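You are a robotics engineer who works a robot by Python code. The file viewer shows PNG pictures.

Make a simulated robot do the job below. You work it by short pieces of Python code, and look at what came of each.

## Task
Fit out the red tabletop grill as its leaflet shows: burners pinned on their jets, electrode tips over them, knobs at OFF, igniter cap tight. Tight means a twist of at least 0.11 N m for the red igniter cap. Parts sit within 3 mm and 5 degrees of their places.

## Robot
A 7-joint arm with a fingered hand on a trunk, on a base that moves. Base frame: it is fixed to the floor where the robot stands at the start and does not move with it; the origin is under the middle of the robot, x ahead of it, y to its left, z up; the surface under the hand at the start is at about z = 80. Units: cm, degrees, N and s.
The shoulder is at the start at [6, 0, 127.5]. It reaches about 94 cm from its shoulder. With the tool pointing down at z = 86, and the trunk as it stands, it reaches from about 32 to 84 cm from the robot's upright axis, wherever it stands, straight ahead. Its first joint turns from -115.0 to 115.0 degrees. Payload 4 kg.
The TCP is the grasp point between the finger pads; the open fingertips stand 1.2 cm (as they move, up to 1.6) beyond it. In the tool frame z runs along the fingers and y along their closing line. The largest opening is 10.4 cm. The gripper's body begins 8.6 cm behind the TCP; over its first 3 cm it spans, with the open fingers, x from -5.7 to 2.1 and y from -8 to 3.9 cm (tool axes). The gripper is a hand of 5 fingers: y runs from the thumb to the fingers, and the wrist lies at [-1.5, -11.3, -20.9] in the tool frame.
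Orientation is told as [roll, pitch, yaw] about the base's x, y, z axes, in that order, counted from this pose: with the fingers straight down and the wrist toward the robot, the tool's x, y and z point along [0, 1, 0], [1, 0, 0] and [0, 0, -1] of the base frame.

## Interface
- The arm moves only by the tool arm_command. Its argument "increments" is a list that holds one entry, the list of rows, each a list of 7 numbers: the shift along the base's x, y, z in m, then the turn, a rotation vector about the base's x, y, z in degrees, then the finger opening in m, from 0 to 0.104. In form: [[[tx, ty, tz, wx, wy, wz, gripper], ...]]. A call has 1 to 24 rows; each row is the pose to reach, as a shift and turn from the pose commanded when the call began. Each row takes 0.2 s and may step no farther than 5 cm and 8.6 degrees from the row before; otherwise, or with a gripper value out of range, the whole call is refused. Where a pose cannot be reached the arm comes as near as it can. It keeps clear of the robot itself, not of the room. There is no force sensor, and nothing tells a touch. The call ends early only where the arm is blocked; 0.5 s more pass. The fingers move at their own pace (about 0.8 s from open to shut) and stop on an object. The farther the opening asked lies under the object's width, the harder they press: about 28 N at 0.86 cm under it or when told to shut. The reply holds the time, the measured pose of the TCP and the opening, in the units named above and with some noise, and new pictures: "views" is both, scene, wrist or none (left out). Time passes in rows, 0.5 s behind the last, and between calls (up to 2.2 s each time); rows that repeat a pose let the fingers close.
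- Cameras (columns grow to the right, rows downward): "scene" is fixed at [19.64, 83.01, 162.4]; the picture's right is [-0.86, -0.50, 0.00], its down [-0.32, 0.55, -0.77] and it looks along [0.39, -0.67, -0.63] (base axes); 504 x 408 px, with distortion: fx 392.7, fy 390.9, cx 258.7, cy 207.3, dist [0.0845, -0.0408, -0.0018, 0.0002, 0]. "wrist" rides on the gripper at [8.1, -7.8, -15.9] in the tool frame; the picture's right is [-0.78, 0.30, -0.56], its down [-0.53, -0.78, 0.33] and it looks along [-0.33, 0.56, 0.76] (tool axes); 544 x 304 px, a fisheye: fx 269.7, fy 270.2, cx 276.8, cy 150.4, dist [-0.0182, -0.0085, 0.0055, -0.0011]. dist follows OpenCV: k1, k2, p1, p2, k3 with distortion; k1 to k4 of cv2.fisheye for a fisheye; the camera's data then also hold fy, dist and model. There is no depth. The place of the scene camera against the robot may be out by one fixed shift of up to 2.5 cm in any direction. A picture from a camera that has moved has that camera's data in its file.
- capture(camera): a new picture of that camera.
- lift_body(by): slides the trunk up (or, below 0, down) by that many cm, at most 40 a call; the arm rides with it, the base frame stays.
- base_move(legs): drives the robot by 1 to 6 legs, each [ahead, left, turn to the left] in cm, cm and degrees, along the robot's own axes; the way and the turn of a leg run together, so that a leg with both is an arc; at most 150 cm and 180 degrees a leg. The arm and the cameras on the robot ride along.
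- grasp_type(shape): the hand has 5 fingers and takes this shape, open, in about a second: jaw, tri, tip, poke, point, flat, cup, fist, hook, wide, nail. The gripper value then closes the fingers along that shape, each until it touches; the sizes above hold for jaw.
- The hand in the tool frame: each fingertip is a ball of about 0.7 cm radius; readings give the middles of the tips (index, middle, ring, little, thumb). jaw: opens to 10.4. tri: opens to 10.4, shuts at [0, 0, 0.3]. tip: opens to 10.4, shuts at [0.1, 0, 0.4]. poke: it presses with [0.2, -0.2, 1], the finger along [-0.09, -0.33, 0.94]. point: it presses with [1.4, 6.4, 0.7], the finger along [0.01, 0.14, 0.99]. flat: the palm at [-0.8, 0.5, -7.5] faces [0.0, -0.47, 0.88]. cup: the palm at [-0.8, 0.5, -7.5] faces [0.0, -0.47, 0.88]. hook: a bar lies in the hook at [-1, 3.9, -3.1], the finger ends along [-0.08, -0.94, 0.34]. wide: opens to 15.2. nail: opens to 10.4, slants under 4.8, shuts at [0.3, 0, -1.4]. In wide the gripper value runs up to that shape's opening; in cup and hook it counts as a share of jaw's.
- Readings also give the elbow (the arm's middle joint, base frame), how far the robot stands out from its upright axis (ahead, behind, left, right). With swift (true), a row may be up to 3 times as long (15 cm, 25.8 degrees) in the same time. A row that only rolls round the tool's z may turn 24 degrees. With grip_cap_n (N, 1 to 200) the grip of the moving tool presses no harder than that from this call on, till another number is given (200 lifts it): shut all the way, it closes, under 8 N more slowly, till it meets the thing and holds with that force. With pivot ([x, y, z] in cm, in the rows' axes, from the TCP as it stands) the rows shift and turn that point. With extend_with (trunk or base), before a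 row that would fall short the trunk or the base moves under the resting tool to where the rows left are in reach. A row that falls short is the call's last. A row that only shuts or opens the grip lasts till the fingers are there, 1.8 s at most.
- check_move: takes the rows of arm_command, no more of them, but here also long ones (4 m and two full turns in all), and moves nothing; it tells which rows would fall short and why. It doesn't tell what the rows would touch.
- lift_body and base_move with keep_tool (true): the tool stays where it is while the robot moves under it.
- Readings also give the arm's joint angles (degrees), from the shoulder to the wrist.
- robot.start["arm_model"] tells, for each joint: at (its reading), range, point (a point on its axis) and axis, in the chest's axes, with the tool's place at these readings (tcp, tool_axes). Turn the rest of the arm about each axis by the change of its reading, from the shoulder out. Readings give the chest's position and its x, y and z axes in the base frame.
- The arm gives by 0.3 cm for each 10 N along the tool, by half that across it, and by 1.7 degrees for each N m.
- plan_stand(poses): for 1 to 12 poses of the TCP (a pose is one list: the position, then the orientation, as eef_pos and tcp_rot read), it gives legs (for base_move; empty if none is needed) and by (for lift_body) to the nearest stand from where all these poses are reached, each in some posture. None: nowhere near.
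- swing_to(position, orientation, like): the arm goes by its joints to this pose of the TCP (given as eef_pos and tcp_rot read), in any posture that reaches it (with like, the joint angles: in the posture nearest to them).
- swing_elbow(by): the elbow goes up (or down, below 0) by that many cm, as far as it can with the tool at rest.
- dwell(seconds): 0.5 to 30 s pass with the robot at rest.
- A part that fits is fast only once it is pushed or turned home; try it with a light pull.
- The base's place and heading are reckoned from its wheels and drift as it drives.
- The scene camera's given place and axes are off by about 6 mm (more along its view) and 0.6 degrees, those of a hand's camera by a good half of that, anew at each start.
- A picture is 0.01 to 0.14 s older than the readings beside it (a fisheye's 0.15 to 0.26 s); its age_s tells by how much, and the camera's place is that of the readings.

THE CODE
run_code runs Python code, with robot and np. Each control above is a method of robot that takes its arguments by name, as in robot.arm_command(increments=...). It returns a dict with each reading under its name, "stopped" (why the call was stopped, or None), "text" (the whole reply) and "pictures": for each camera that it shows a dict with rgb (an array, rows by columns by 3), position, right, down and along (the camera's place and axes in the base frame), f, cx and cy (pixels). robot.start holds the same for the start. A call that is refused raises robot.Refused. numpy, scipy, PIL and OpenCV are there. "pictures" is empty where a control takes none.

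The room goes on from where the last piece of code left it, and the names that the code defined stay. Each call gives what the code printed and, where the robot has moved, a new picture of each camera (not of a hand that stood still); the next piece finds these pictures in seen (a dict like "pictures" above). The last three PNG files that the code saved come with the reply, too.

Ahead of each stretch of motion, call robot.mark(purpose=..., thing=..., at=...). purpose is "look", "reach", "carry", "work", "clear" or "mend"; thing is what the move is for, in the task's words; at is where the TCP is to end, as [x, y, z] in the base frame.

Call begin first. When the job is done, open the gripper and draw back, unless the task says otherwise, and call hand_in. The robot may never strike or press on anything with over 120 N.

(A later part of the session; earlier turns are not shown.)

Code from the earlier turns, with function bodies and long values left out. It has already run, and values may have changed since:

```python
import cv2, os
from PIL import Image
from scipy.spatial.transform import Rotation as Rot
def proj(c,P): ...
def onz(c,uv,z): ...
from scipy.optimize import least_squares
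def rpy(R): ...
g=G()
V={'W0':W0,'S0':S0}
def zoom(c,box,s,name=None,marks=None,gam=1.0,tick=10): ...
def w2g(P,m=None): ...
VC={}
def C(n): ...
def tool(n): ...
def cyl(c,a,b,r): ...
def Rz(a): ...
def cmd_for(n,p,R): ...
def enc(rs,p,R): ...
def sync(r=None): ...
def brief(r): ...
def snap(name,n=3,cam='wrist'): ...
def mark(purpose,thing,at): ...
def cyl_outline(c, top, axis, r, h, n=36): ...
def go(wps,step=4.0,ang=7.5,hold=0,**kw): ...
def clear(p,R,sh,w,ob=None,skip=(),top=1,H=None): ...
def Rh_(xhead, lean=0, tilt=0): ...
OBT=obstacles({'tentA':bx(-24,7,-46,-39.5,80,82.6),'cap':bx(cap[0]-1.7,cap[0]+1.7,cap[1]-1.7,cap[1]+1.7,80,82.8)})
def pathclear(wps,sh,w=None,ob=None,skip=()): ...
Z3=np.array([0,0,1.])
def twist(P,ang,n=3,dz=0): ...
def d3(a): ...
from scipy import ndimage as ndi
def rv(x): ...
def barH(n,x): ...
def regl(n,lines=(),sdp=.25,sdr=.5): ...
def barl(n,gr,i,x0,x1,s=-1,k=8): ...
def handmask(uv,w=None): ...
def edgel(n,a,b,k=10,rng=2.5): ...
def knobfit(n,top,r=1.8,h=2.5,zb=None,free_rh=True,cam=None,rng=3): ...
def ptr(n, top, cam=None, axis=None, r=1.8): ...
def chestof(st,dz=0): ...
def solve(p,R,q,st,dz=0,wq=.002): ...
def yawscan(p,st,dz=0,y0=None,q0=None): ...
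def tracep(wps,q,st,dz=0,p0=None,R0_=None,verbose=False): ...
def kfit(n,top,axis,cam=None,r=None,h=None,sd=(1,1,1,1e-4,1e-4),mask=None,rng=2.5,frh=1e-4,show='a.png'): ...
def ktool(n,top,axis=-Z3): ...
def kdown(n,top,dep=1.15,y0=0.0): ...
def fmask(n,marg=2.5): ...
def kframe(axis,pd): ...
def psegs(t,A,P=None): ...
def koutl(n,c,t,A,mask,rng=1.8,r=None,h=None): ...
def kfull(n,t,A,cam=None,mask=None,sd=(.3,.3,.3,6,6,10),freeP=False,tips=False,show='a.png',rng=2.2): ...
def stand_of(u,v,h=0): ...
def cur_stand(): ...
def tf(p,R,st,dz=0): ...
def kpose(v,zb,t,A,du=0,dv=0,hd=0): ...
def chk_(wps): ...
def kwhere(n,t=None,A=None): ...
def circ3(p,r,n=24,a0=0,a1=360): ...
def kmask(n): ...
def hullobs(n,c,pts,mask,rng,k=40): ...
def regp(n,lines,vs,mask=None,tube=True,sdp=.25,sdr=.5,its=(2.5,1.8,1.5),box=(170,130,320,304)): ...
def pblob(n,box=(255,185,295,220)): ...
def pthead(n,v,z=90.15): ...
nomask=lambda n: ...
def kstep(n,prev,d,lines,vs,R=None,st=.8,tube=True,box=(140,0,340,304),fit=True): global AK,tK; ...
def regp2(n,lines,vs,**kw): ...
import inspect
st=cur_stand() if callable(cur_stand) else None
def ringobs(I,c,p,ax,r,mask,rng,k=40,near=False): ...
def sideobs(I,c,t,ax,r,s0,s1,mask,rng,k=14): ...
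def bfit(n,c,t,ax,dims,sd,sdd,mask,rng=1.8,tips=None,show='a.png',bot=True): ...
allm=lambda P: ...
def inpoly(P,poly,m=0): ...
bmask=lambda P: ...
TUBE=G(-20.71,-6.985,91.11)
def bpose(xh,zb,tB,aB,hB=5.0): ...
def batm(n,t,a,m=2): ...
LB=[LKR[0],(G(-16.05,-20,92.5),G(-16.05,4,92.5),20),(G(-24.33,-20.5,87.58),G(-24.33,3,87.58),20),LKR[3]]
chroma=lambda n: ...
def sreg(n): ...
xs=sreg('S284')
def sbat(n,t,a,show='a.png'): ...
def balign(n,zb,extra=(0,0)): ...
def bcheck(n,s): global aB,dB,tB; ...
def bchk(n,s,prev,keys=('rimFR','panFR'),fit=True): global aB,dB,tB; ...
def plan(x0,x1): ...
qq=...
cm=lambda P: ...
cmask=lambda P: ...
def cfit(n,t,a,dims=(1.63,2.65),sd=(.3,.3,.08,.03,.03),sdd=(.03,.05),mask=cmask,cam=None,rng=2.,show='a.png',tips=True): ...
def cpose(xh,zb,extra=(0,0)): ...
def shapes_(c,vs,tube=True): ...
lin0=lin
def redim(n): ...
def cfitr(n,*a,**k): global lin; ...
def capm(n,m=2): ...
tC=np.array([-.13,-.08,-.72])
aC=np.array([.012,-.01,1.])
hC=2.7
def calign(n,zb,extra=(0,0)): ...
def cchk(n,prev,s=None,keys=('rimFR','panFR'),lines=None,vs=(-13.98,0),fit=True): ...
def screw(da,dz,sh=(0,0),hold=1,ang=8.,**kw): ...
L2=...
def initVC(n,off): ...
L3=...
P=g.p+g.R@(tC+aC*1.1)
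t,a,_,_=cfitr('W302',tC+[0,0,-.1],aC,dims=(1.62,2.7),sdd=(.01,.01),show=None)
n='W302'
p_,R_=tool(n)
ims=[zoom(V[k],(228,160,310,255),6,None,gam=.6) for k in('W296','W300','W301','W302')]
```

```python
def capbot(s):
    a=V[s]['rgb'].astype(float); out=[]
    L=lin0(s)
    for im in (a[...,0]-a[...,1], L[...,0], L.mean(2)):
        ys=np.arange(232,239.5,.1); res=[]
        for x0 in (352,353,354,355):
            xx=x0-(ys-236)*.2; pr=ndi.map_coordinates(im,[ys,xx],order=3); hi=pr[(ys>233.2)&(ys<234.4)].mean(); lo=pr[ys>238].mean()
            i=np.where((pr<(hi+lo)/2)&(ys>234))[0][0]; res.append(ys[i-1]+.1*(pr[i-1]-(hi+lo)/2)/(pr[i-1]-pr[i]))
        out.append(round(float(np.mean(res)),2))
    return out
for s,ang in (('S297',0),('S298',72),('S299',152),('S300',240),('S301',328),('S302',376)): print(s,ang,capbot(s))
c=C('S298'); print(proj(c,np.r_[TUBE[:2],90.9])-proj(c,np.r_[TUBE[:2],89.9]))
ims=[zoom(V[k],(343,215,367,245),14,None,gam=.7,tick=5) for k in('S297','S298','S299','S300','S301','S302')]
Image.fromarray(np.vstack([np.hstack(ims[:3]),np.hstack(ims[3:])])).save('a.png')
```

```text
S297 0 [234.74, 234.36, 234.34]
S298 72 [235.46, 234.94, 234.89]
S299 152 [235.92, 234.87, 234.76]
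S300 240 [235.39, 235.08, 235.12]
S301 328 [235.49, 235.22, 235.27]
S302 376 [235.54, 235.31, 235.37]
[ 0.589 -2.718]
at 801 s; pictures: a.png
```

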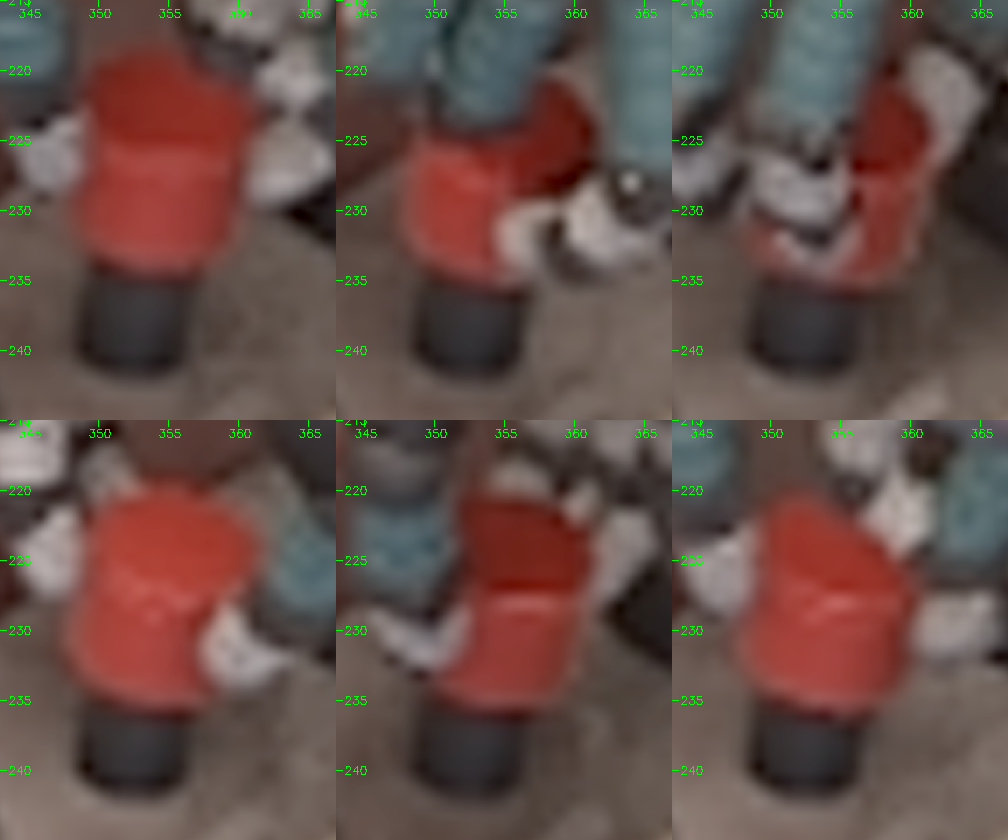

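```python
print([l for l in g.last['text'].split('\n') if 'allow' in l])
P=g.p+g.R@(tC+aC*1.1)
for A_ in (90,134,160,200): print(A_,chk_(twist(P,-A_,max(2,A_//16),-.05)))
q=np.array(g.last['joint angles'],float); tracep(twist(P,-180,12,-.1),q,st,verbose=True)
```

```text
["joints allow a turn about the tool's z of: [210.0, -360.0]"]
90 every row is in reach
134 every row is in reach
160 every row is in reach
200 every row is in reach
[  5  58  11 113 143 -51   1] 21 0.0
[ 11  59  16 111 143 -54   5] 21 0.0
[ 17  60  20 110 143 -57  10] 21 0.0
[ 23  62  25 109 143 -59  16] 21 0.0
[ 29  64  29 108 143 -61  21] 21 0.0
[ 34  65  33 107 142 -62  26] 22 0.0
[ 39  67  36 107 142 -62  31] 22 0.0
[ 43  69  39 107 142 -62  36] 22 0.0
[ 48  71  42 107 142 -62  42] 22 0.0
[ 52  72  44 107 141 -61  47] 23 0.0
[ 56  73  46 108 141 -59  52] 23 0.0
[ 59  75  47 109 141 -57  57] 23 0.0
[ 63  75  48 110 140 -54  62] 24 0.0
[ 66  76  49 111 140 -51  67] 24 0.0
[ 69  77  50 113 140 -47  71] 24 0.0
[ 72  77  50 115 140 -43  76] 24 0.0
[ 74  76  49 116 140 -38  81] 24 0.0
[ 76  76  48 119 140 -33  86] 24 0.0
[ 78  75  47 121 139 -27  90] 25 0.0
[ 78  74  46 123 139 -21  95] 25 0.0
[ 78  73  43 125 140 -14 100] 24 0.0
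[ 78  71  41 128 140  -6 106] 24 0.0
[ 76  69  38 130 140   0 110] 22 0.0
[ 74  68  35 131 141   7 115] 21 0.0
[ 72  67  33 132 140  11 118] 20 0.0
[ 72  67  33 132 140  12 120] 20 0.0
end q [ 72  67  33 132 140  12 120] margin 20.0 err 0.0 max dq 8.0 rows 26
at 801 s; pictures: scene, wrist
```

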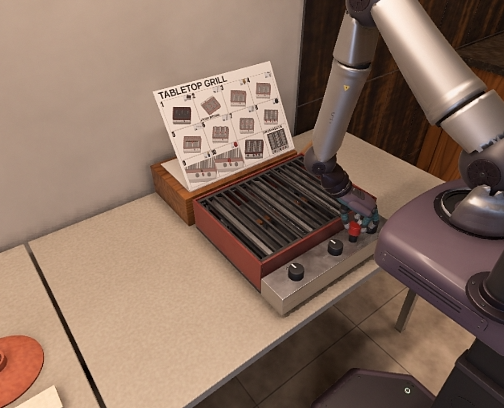

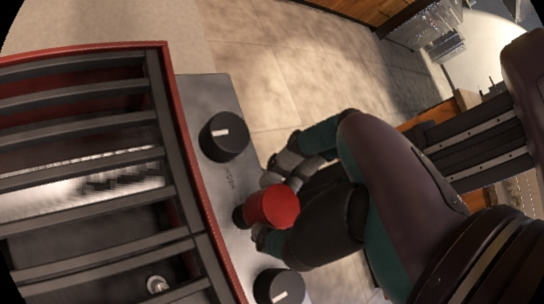

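```python
screw(56,-.04,sh=(0,0))
snap('W303'); snap('S303',8,'scene'); VC['S303']=xs; print(capbot('S303'),capbot('S298'))
t,a,_,_=cfitr('W303',tC+[0,0,-.15],aC,dims=(1.62,2.7),sdd=(.01,.01),show=None)
n='W303'; initVC(n,(-.3,-.35,-.05))
regp(n,L2,[-13.98],mask=capm(n,4),its=(3.,2.,1.8,1.5),box=(20,100,340,304),sdp=.4)
p_,R_=tool(n); print('bot',(p_+R_@(t+hC*a)-TUBE).round(2),'top z',round((p_+R_@t)[2],2),'axis',(R_@a).round(3))
ims=[zoom(V[k],(224,150,314,260),7,None,gam=.6) for k in('W298','W303')]
Image.fromarray(np.hstack(ims)).save('a.png')
```

```text
t 802.9 pos [34.51  1.43 92.28] rot [ -0.8  -0.7 146.2] w 2.43 | cmd [34.65  1.44 92.23] [ -0.7  -0.8 146.2] | q [34.8, 63.7, 29.6, 107.4, 150.2, -57.8, 26.9] 
xh -102 tips [[0.87, 1.57, 0.34], [-0.89, 1.81, 0.4], [-0.01, -2.18, 0.33]] pos-cmd [0.17 0.05 0.05]
[235.91, 235.28, 235.24] [235.46, 234.94, 234.89]
W303 top [-0.17 -0.11 -0.9 ] axis [-0.009 -0.004  1.   ] bot [-0.19 -0.12  1.8 ] r,h 1.622 2.7 rms 0.81 48
W303 reg [ 0.29  0.75 -0.04  0.54  0.05  0.11] [] [(5, 0.2, 0.6), (10, 0.0, 0.1), (10, 0.5, 0.5), (2, 0.4, 0.1), (36, 0.2, 0.4), (10, 0.1, 0.4)] offs [-0.3  -0.31 -0.13] [-0.17 -0.28 -0.17]
bot [ 0.08  0.02 -0.55] top z 93.26 axis [-0.002  0.027 -1.   ]
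at 803 s; pictures: scene, wrist, b.png, a.png
```

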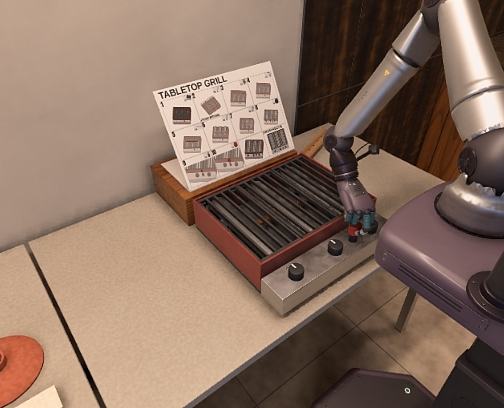

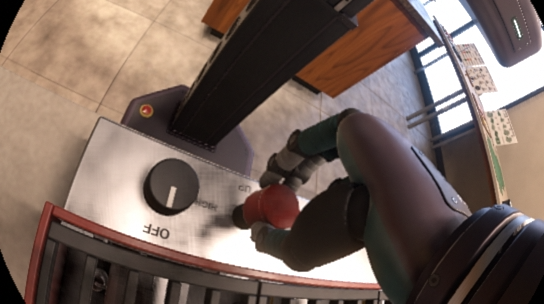

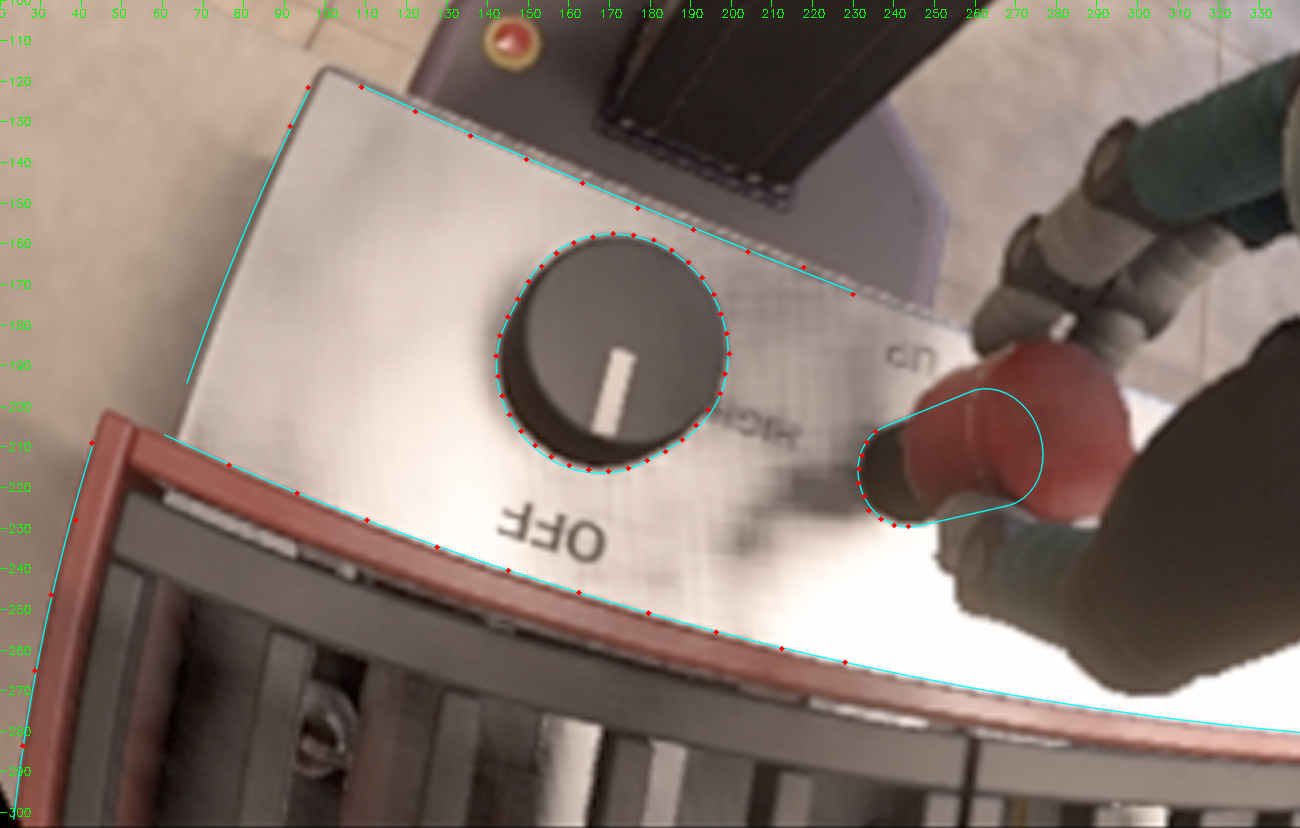

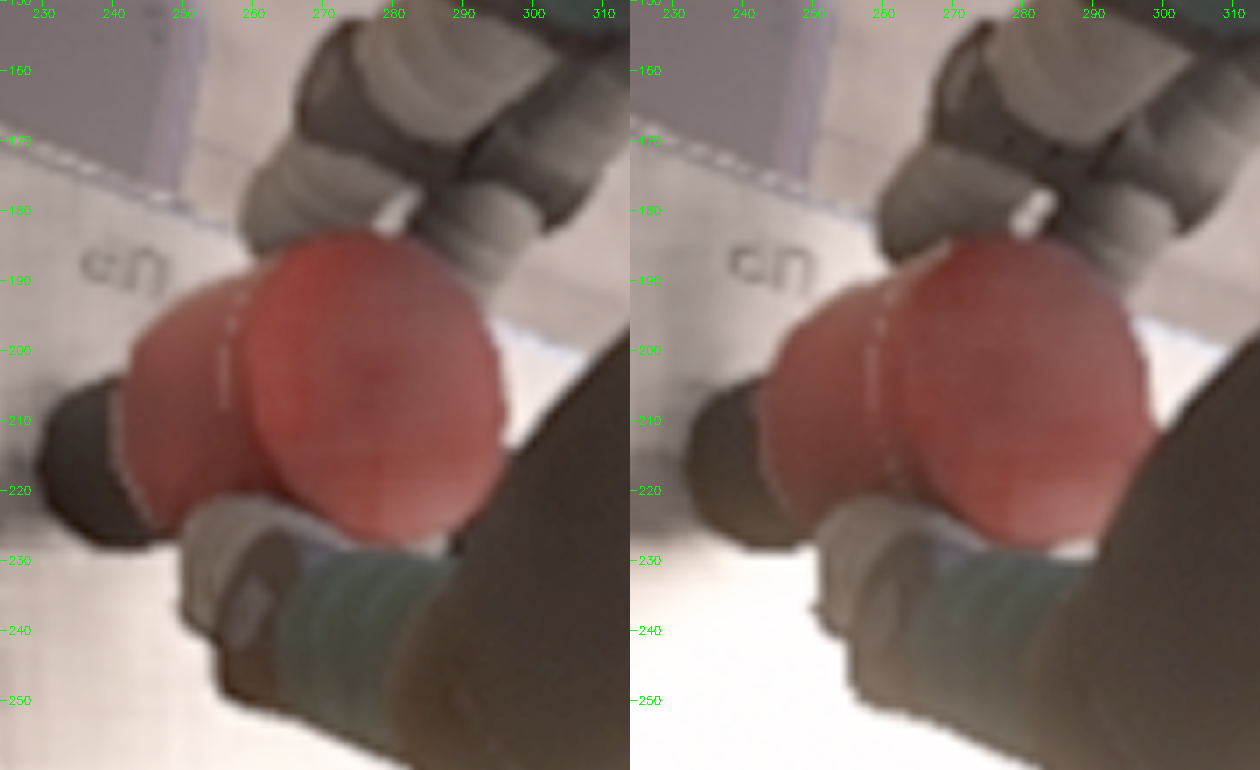

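```python
screw(80,-.0,sh=(0,0),grip_cap_n=16)
snap('W304',5); snap('S304',8,'scene'); VC['S304']=xs; print(capbot('S304'),capbot('S299'))
t,a,_,_=cfitr('W304',tC+[0,0,-.15],aC,dims=(1.62,2.7),sdd=(.01,.01),show=None)
n='W304'; initVC(n,(-.25,-.33,-.1))
regp(n,L3,[-13.98,0,13.98],mask=capm(n,4),its=(3.,2.,1.8,1.5),box=(150,20,420,304),sdp=.4)
p_,R_=tool(n); print('bot',(p_+R_@(t+hC*a)-TUBE).round(2),'top z',round((p_+R_@t)[2],2),'axis',(R_@a).round(3))
ims=[zoom(V[k],(224,150,314,260),7,None,gam=.6) for k in('W299','W304')]
Image.fromarray(np.hstack(ims)).save('a.png')
```

```text
t 805.8 pos [34.53  1.49 92.19] rot [-0.9 -0.8 66.3] w 2.41 | cmd [34.71  1.62 92.23] [-0.7 -0.8 66.2] | q [76.3, 74.8, 47.8, 119.4, 140.7, -31.6, 85.0] 
xh -182 tips [[0.94, 1.69, 0.41], [-0.93, 1.89, 0.41], [0.21, -2.04, 0.2]] pos-cmd [ 0.13 -0.07 -0.04]
[236.61, 235.29, 235.09] [235.92, 234.87, 234.76]
W304 top [-0.05 -0.   -0.92] axis [-0.033 -0.     0.999] bot [-0.14 -0.01  1.78] r,h 1.624 2.702 rms 0.83 54
W304 reg [ 0.32 -0.15  0.44 -0.2  -0.01 -0.27] [] [(24, -0.0, 0.7), (4, 0.1, 0.1), (4, -1.2, 0.0), (10, 0.1, 0.3), (15, -0.2, 0.3), (15, 0.1, 0.3), (36, -0.0, 0.5), (10, -0.0, 0.2)] offs [-0.25 -0.28 -0.04] [ 0.4   0.26 -0.27]
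bot [ 0.06 -0.01 -0.62] top z 93.19 axis [ 0.052 -0.012 -0.999]
at 806 s; pictures: scene, wrist, b.png, a.png
```

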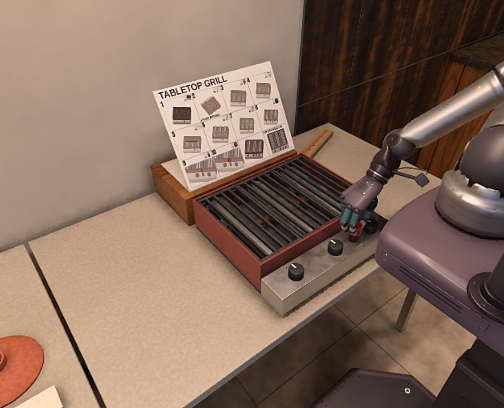

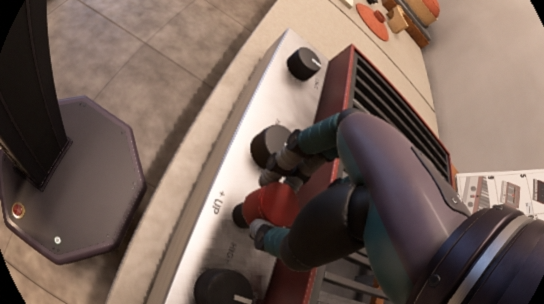

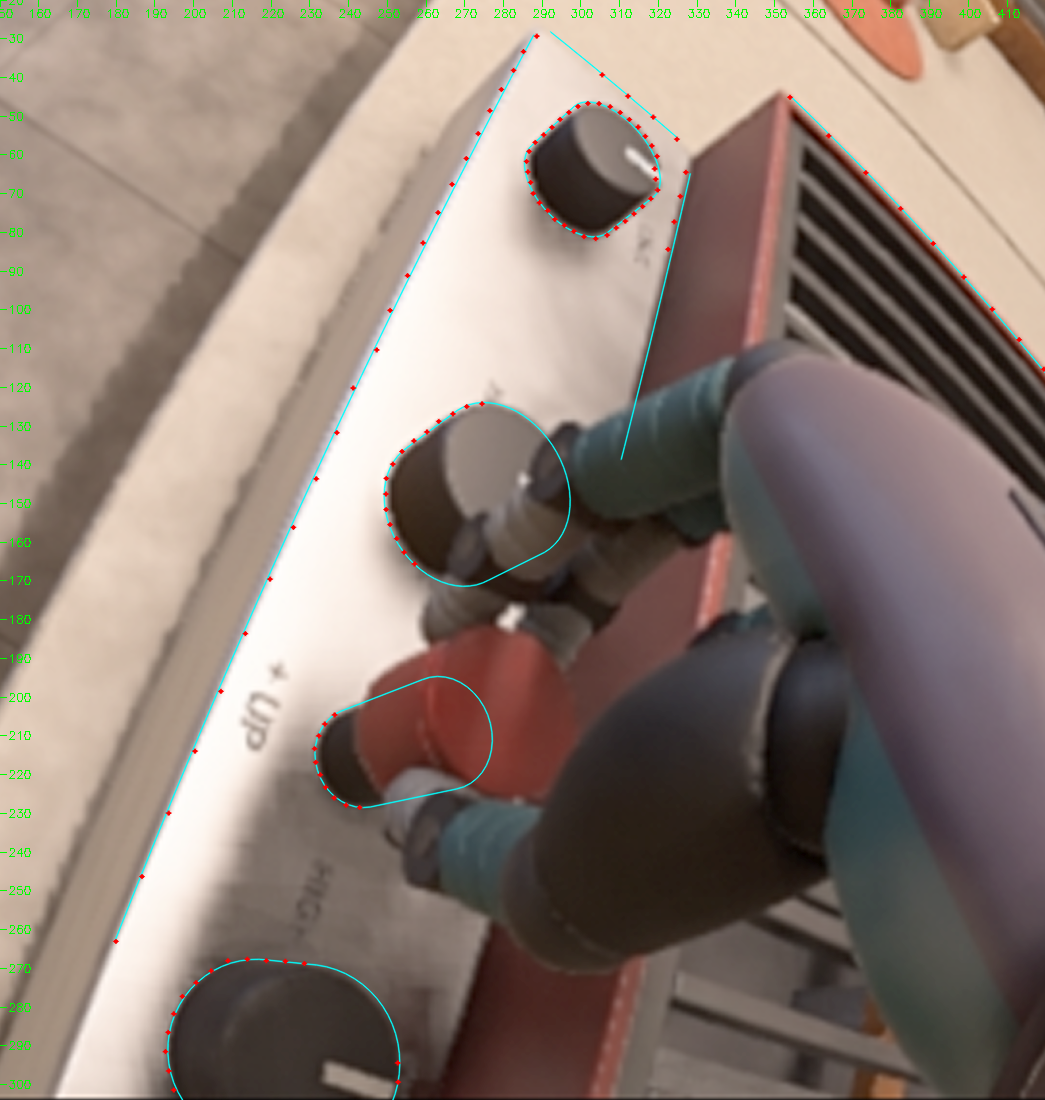

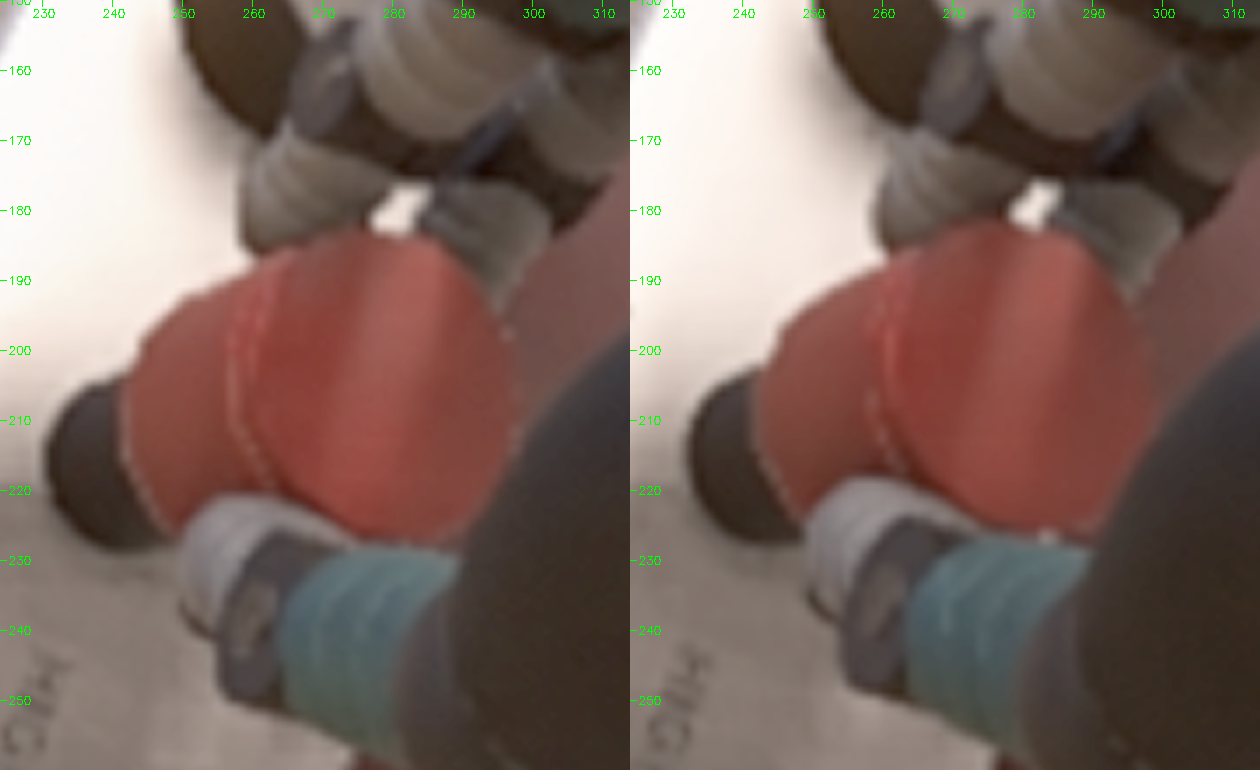

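```python
P=g.p+g.R@(tC+aC*1.1); print(chk_(twist(P,-60,5,-.03)),[l for l in g.last['text'].split('\n') if 'allow' in l])
print(pathclear(twist(P,-60,8,-.03),'tri',2.5,skip=('cap','tube','batt'))[-1])
screw(56,-.03,sh=(0,.03))
snap('W305',5); snap('S305',8,'scene'); VC['S305']=xs; print(capbot('S305'),capbot('S300'),[l for l in g.last['text'].split('\n') if 'allow' in l])
t,a,_,_=cfitr('W305',tC+[0,0,-.15],aC,dims=(1.62,2.7),sdd=(.01,.01),show=None)
ims=[zoom(V[k],(224,150,314,260),7,None,gam=.6) for k in('W300','W305')]
Image.fromarray(np.hstack(ims)).save('a.png')
```

```text
every row is in reach ["joints allow a turn about the tool's z of: [80.0, -360.0]"]
min clear 1.11 ('middle', 'front') row 17 of 18
((np.float64(1.1112859258943482), 'middle', 'front'), 17)
t 808.2 pos [34.72  1.61 92.21] rot [-0.7 -0.7 10.3] w 2.44 | cmd [34.85  1.66 92.2 ] [-0.7 -0.8 10.2] | q [65.3, 64.2, 26.5, 136.4, 146.4, 25.7, 125.5] 
xh -238 tips [[0.94, 1.69, 0.41], [-0.94, 1.79, 0.28], [0.11, -1.98, 0.18]] pos-cmd [0.18 0.01 0.01]
[235.81, 235.55, 235.62] [235.39, 235.08, 235.12] ["joints allow a turn about the tool's z of: [20.0, -360.0]"]
W305 top [-0.11  0.01 -0.93] axis [-0.003 -0.018  1.   ] bot [-0.12 -0.04  1.77] r,h 1.63 2.701 rms 0.51 53
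at 808 s; pictures: scene, wrist, a.png
```

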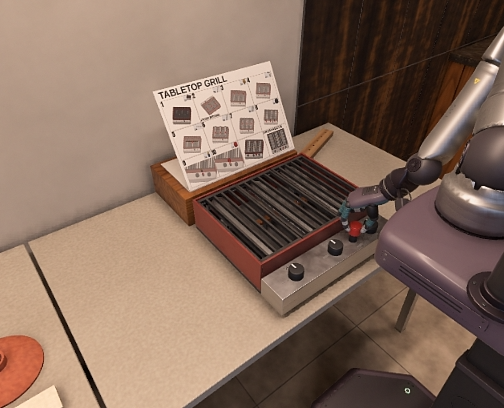

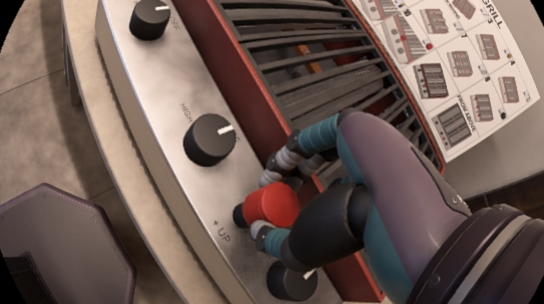

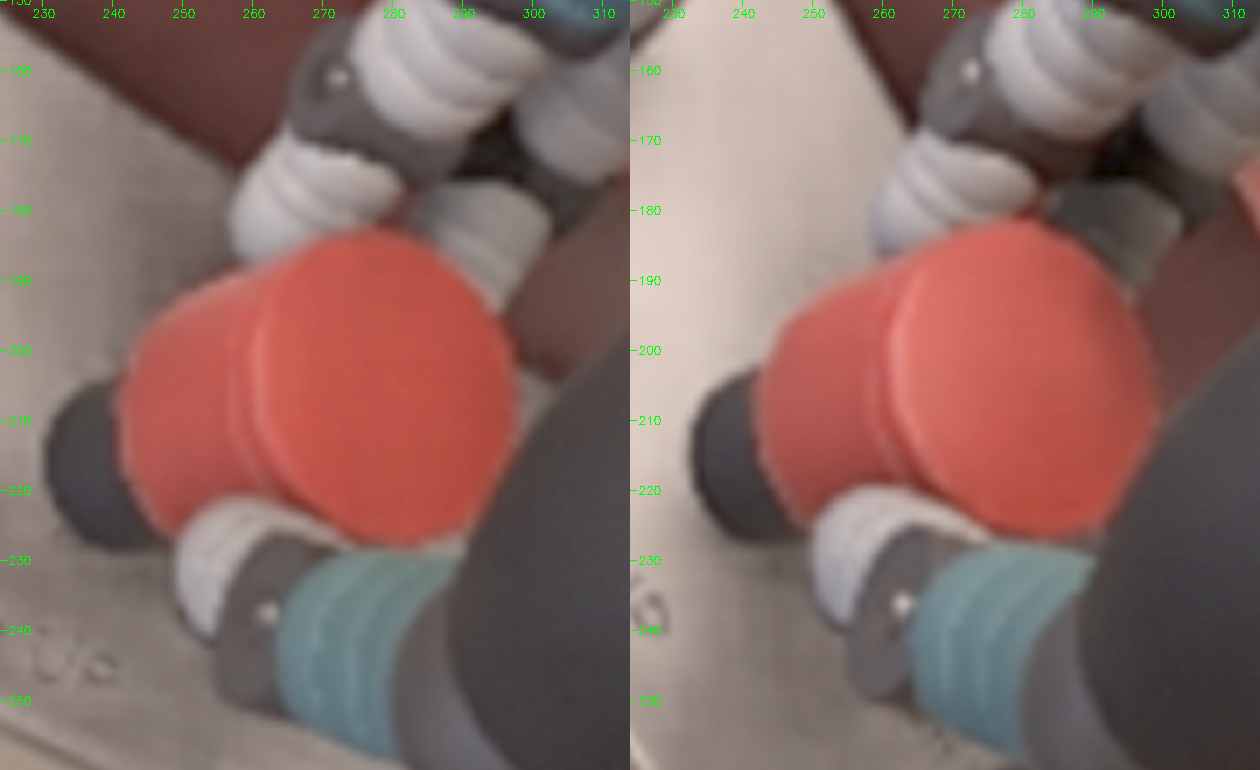

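```python
def rollrows(da,step=16):
    n_=int(np.ceil(abs(da)/step)); return [g.R@Rot.from_euler('z',a,degrees=True).as_matrix() for a in np.linspace(0,da,n_+1)[1:]]
pu=g.p+[0,0,2.9]
print(chk_([(pu,g.R)]+[(pu,R) for R in rollrows(-420,21)]))
mark('work','red igniter cap',pu)
go([(g.p.copy(),None,3.6)],hold=1)
snap('W306',5); print(g.last['fingertips'])
def yawjump(n0,n1):
    # rotation of the camera between two views, from far and near features (relative pose by tracked points)
    a=cv2.cvtColor(V[n0]['rgb'].astype(np.uint8),cv2.COLOR_RGB2GRAY); b=cv2.cvtColor(V[n1]['rgb'].astype(np.uint8),cv2.COLOR_RGB2GRAY)
    P=cv2.goodFeaturesToTrack(a,400,.005,6)[:,0]; P=P[~handmask(P)&~inpoly(P,[(235,160),(345,95),(440,170),(544,190),(544,304),(235,304)])&(np.hypot(P[:,0]-276,P[:,1]-150)<270)]
    Q,s_,e=cv2.calcOpticalFlowPyrLK(a,b,P,None,winSize=(13,13),maxLevel=2); ok=s_[:,0]==1; P,Q=P[ok].astype(float),Q[ok].astype(float)
    c=C(n0); X=np.array([onz(c,p,90.) for p in P]); gq=w2g(X); on=(gq[:,0]>-24.5)&(gq[:,0]<16)&(np.abs(gq[:,1])<21.6)
    X=np.array([onz(c,p,87.7 if q_[0]<-16.8 else 92.) for p,q_ in zip(P,gq)]); X,P,Q=X[on],P[on],Q[on]; p0,R0_=tool(n0)
    f=lambda x:(proj(c,p0+(X-p0-x[:3])@rv(x[3:]))-Q).ravel()
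    r=least_squares(f,np.zeros(6),loss='soft_l1',f_scale=.15); print(len(P),'tool shift',r.x[:3].round(3),'rot',r.x[3:].round(3),'rms',np.median(np.abs(r.fun)).round(3))
initVC('W305',(-.27,-.3,-.03)); yawjump('W305','W306')
```

```text
would fall short: row 10, 11, 12, 13, 14, 15, 16, 17, 20, 21 (row 10: joint 5, 7 at its end (1 is at the shoulder); short by 0.0 cm and 139.0 degrees; another posture of the arm reaches the last pose; with extend_with the robot looks for a place from which the
t 810.5 pos [34.59  1.7  92.18] rot [-0.7 -0.7 10.3] w 3.55 | cmd [34.85  1.66 92.2 ] [-0.7 -0.8 10.2] | q [65.1, 64.4, 26.5, 136.2, 146.6, 25.7, 125.4] 
[[0.9, 2.52, 0.46], [-0.9, 2.5, 0.5], [-2.52, -0.7, -5.62], [-3.61, -0.82, -6.18], [0.03, -2.61, 0.17]]
83 tool shift [ 0.005 -0.135 -0.075] rot [-0.03   0.009  0.035] rms 0.154
at 810 s; pictures: scene, wrist
```

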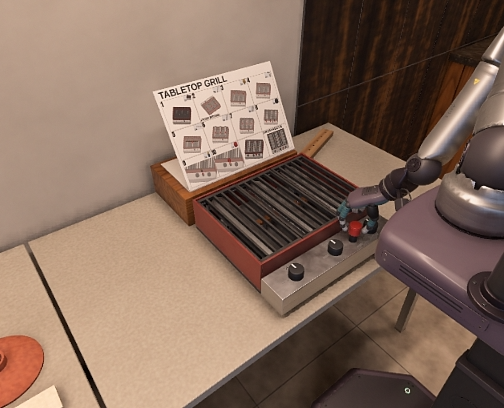

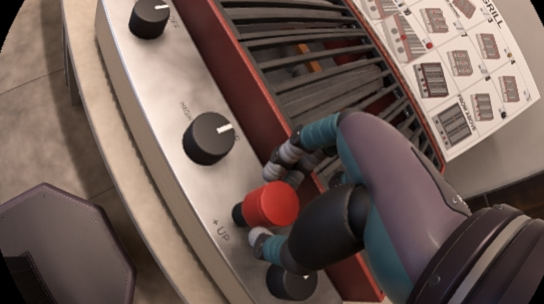

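```python
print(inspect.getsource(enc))
def unw(da,step=20,lift=2.9,w=.04):
    ax=Rz(-g.odo[2])@g.R[:,2]; n_=int(np.ceil(abs(da)/step))
    rows=[[0,0,lift/200,0,0,0,w],[0,0,lift/100,0,0,0,w]]+[[0,0,lift/100,*(ax*a),w] for a in np.linspace(0,da,n_+1)[1:]]
    return [[[float(x) for x in r] for r in rows]]
for da in (-240,-420): print(da,robot.check_move(increments=unw(da))['text'].split('\n')[0][:300])
q=np.array(g.last['joint angles'],float); qq=q.copy()
for a in range(-20,-421,-20):
    qq,m,e=solve(pu,g.R@Rot.from_euler('z',a,degrees=True).as_matrix(),qq,st); print(a,qq.round().astype(int),round(m),round(e,2))
```

```text
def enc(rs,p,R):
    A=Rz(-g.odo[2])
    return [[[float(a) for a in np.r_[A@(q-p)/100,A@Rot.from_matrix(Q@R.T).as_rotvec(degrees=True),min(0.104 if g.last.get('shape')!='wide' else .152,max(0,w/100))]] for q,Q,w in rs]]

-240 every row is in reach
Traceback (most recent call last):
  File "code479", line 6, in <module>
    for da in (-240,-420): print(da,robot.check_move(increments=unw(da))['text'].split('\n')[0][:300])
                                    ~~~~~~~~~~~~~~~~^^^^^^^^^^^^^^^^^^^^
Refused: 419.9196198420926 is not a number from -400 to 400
at 810 s; pictures: scene, wrist
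```

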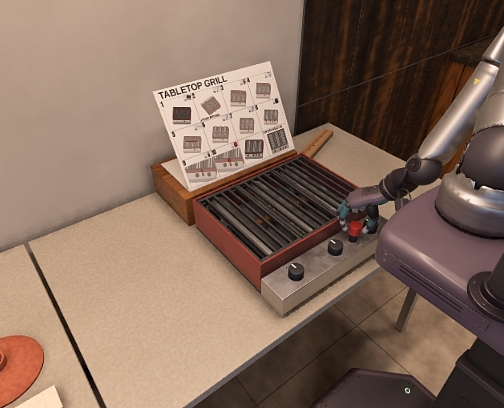

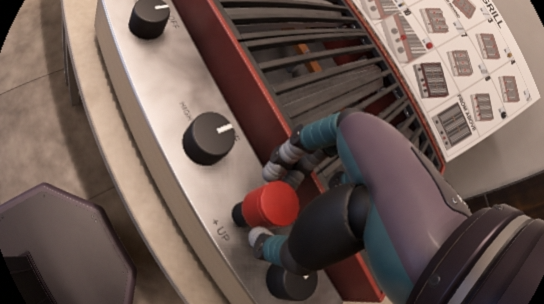

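```python
inc=unw(-390,19.5); tx=robot.check_move(increments=inc)['text'].split('\n')[0][:300]; print(tx)
assert 'every row' in tx
Rn=g.R@Rot.from_euler('z',-390,degrees=True).as_matrix(); pn=g.p+[0,0,2.9]
inc[0].append(inc[0][-1])
r=robot.arm_command(increments=inc); g.last=r; print(r['text'][:700])
if r['stopped'] or 'short' in r['text']: sync(r)
else: g.p,g.R,g.w=pn,Rn,4.0; g.xh+=390
brief(r)
snap('W307'); n='W307'; initVC(n,(-.25,-.33,0))
hc=cv2.convexHull(cyl_outline(C(n),np.r_[TUBE[:2],93.15],-Z3,1.66,2.7).astype(np.float32))[:,0]
regp(n,L3,[-13.98,0,13.98],mask=lambda P:nomask('W307')(P)&~inpoly(P,hc,4),its=(3.,2.,1.8,1.5),box=(120,10,400,304),sdp=.4)
```

```text
every row is in reach
time_s: 815.9
eef_pos: [35.13, 1.77, 95.08]
tcp_rot: [-1.2, -0.3, 39.7]
width: 3.84
shape: tri
fingertips: [[0.87, 2.77, 0.48], [-0.88, 2.74, 0.44], [-2.52, -0.7, -5.62], [-3.61, -0.82, -6.18], [-0.02, -2.73, 0.33]]
joint angles: [88.0, 75.9, 53.9, 130.0, -70.4, 20.8, -48.0]
elbow: [0.42, -15.74, 136.86]
joints allow a turn about the tool's z of: [10.0, -200.0]
trunk travel left (down, up): [-86.3, 12.7]
robot x, y, heading: [6.48, 18.39, -22.1]
stands out: [39.1, 27.6, 27.6, 41.8]
chest position: [6.69, 18.41, 128.4]
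chest axes: [[0.9262, -0.377, -0.0006], [0.377, 0.9262, 0.0006], [0.0003, -0.0008, 1.0]]
t 815.9 pos [34.82  1.71 95.08] rot [-1.2 -0.3 40.3] w 3.84 | cmd [34.85  1.66 95.1 ] [-1.1 -0.4 40.2] | q [88.0, 75.9, 53.9, 130.0, -70.4, 20.8, -48.0] 
W307 reg [ 0.07 -0.25  0.44 -0.27  0.6   0.38] [] [(23, 0.0, 0.5), (5, 1.1, 0.7), (6, -1.1, 0.1), (9, 0.0, 0.2), (12, -0.1, 0.3), (35, 0.0, 0.3), (34, 0.1, 0.4), (9, 0.1, 0.3)] offs [-0.24 -0.25  0.09] [0.48 0.48 0.48]
at 816 s; pictures: scene, wrist, b.png
```

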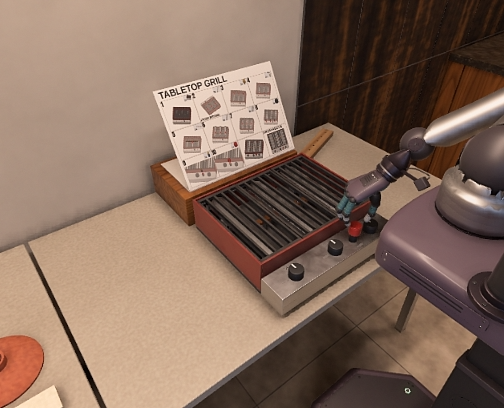

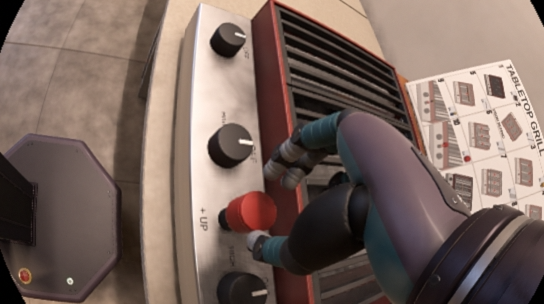

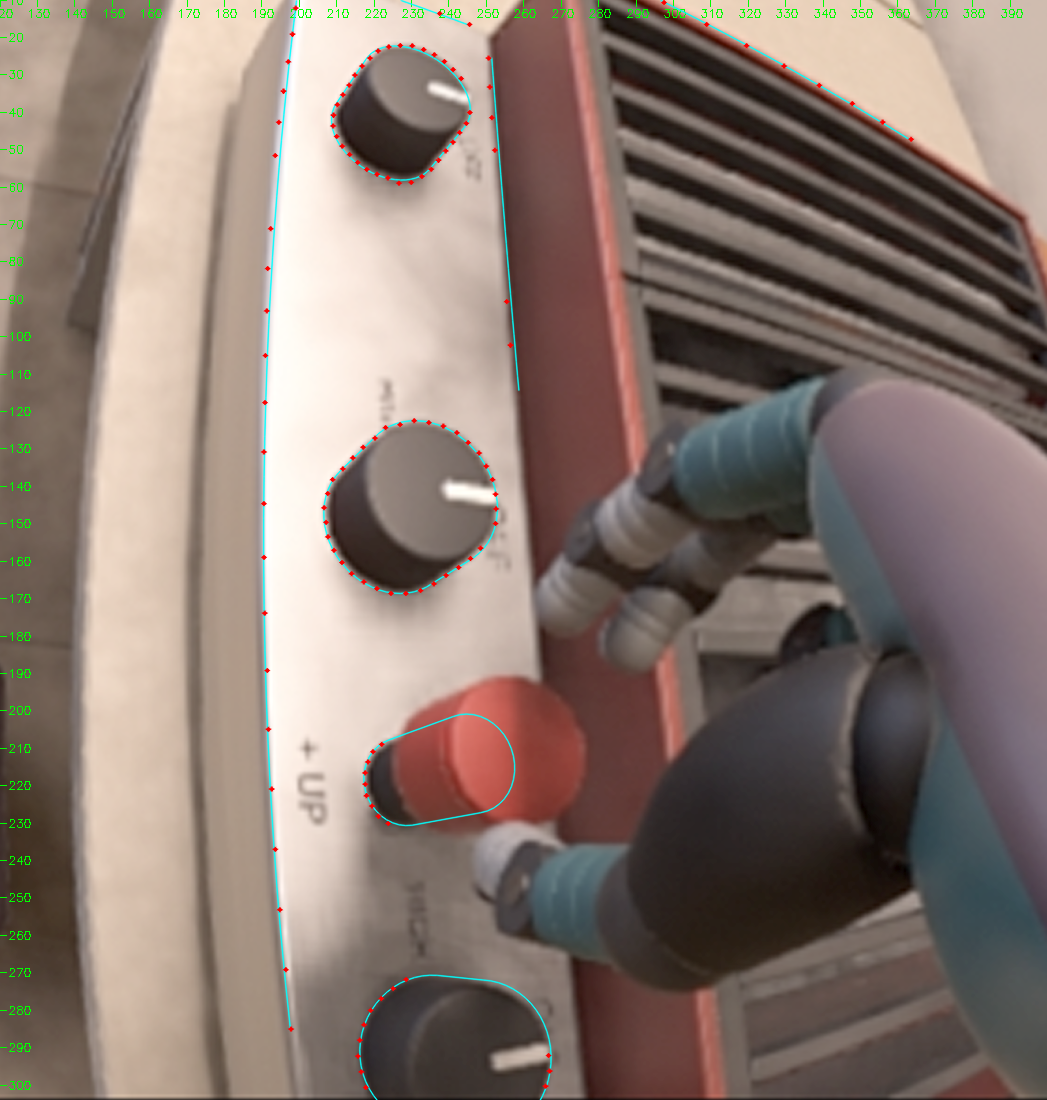

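```python
def chkroll(da,dz=-2.7,R0_=None,step=20):
    ax=Rz(-g.odo[2])@g.R[:,2]; n_=int(np.ceil(abs(da)/step))
    rows=[[0,0,dz/100,0,0,0,.04]]+[[0,0,dz/100,*(ax*a),.04] for a in np.linspace(0,da,n_+1)[1:]]
    return robot.check_move(increments=[[[float(x) for x in r] for r in rows]])['text'].split('\n')[0][:400]
for da in (20,60,120,240,390): print(da,chkroll(da))
q=np.array(g.last['joint angles'],float); qq=q.copy()
for a in range(0,391,15):
    qq,m,e=solve(g.p-[0,0,2.7],g.R@Rot.from_euler('z',a,degrees=True).as_matrix(),qq,st); print(a,qq.round().astype(int),round(m),round(e,2))
```

```text
20 every row is in reach
60 every row is in reach
120 every row is in reach
240 every row is in reach
390 would fall short: row 21 (row 21: joint 1, 7 at its end (1 is at the shoulder); short by 0.2 cm and 4.0 degrees; another posture of the arm reaches the last pose; with extend_with the robot looks for a place from which the rows are in reach)
0 [ 86  79  50 127 -73  18 -48] 25 0.0
15 [ 70  65  32 132 -53 -11 -49] 20 0.0
30 [ 63  63  25 136 -36 -27 -50] 16 0.0
45 [ 59  65  23 140 -21 -40 -50] 12 0.0
60 [ 56  68  25 143  -8 -54 -47] 9 0.0
75 [ 54  73  29 144   5 -66 -42] 8 0.0
90 [ 51  78  35 143  18 -78 -36] 9 0.0
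105 [ 50  83  42 142  31 -88 -29] 10 0.0
120 [ 46  84  46 138  44 -93 -18] 14 0.0
135 [ 42  84  49 134  57 -94  -7] 18 0.0
150 [ 40  82  51 130  69 -93   2] 22 0.0
165 [ 40  82  53 125  80 -92  10] 23 0.0
180 [ 41  82  55 121  88 -91  17] 24 0.0
195 [ 43  83  56 117  96 -90  24] 25 0.0
210 [ 46  84  58 113 102 -89  31] 26 0.0
225 [ 50  85  59 111 107 -87  38] 28 0.0
240 [ 54  86  60 109 112 -84  45] 31 0.0
255 [ 58  87  61 108 116 -80  53] 35 0.0
270 [ 63  87  61 108 119 -75  61] 40 0.0
285 [ 68  87  61 110 121 -69  69] 42 0.0
300 [ 73  87  61 112 123 -62  78] 39 0.0
315 [ 78  86  59 115 123 -53  87] 34 0.0
330 [ 82  85  57 118 122 -43  98] 30 0.0
345 [ 84  82  53 123 119 -31 110] 28 0.0
360 [ 81  74  45 127 119 -12 122] 25 0.0
375 [ 71  66  33 132 133   9 125] 20 0.0
390 [ 63  63  25 136 144  27 130] 16 0.0
at 816 s; pictures: scene, wrist
```

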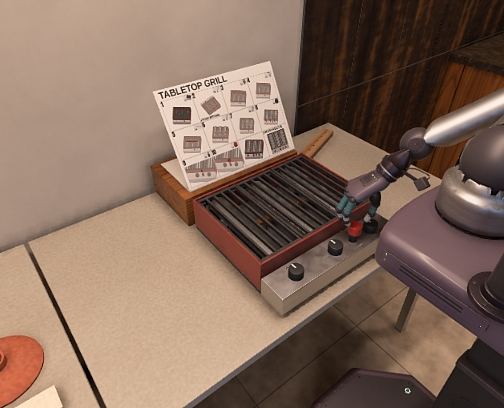

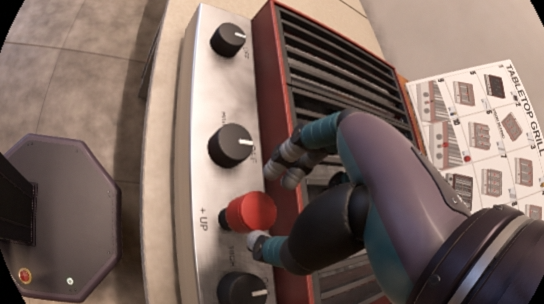

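```python
n='W307'; snap('S307',8,'scene'); print(capbot('S307'))
tw,aw,_,_=cfitr(n,np.r_[TUBE[:2],93.15],-Z3,dims=(1.62,2.7),sd=(.04,.04,.2,.03,.03),sdd=(.01,.01),mask=nomask(n),cam=C(n),tips=False,show='a.png')
Rg=Rh_(152); tC=np.array([-.1,-.06,-.78]); aC=np.array([0,0,1.])
pg=np.r_[TUBE[:2],tw[2]]-Rg@tC; pc,Rc=cmd_for(n,pg,Rg); print(pc,rpy(Rc),clear(pg,Rg,'tri',4,OBT,skip=('cap','tube','batt')))
mark('reach','red igniter cap',pc)
go([(pc,Rc,4.0)],step=1.0,hold=1)
snap('W308'); n='W308'
t,a,_,_=cfitr(n,tC,aC,dims=(1.62,2.7),sd=(.3,.3,.05,.01,.01),sdd=(.01,.01),mask=nomask(n),tips=False,show='c.png')
```

```text
[235.82, 235.57, 235.64]
W307 top [35.06  1.84 93.17] axis [ 0.006 -0.003 -1.   ] bot [35.07  1.83 90.47] r,h 1.617 2.705 rms 0.73 71
[34.806  1.717 92.478] [ 0.675  0.055 40.648] (np.float64(1.5640760157148075), 'middle', 'front')
t 817.3 pos [34.63  1.86 92.53] rot [ 0.6  0.1 40.8] w 3.84 | cmd [34.81  1.72 92.48] [ 0.7  0.1 40.6] | q [86.2, 79.6, 51.0, 126.9, -71.4, 21.4, -48.9] 
W308 top [-0.11 -0.13 -0.75] axis [-0.007 -0.003  1.   ] bot [-0.13 -0.14  1.95] r,h 1.601 2.7 rms 0.66 43
at 817 s; pictures: scene, wrist, a.png, c.png
```

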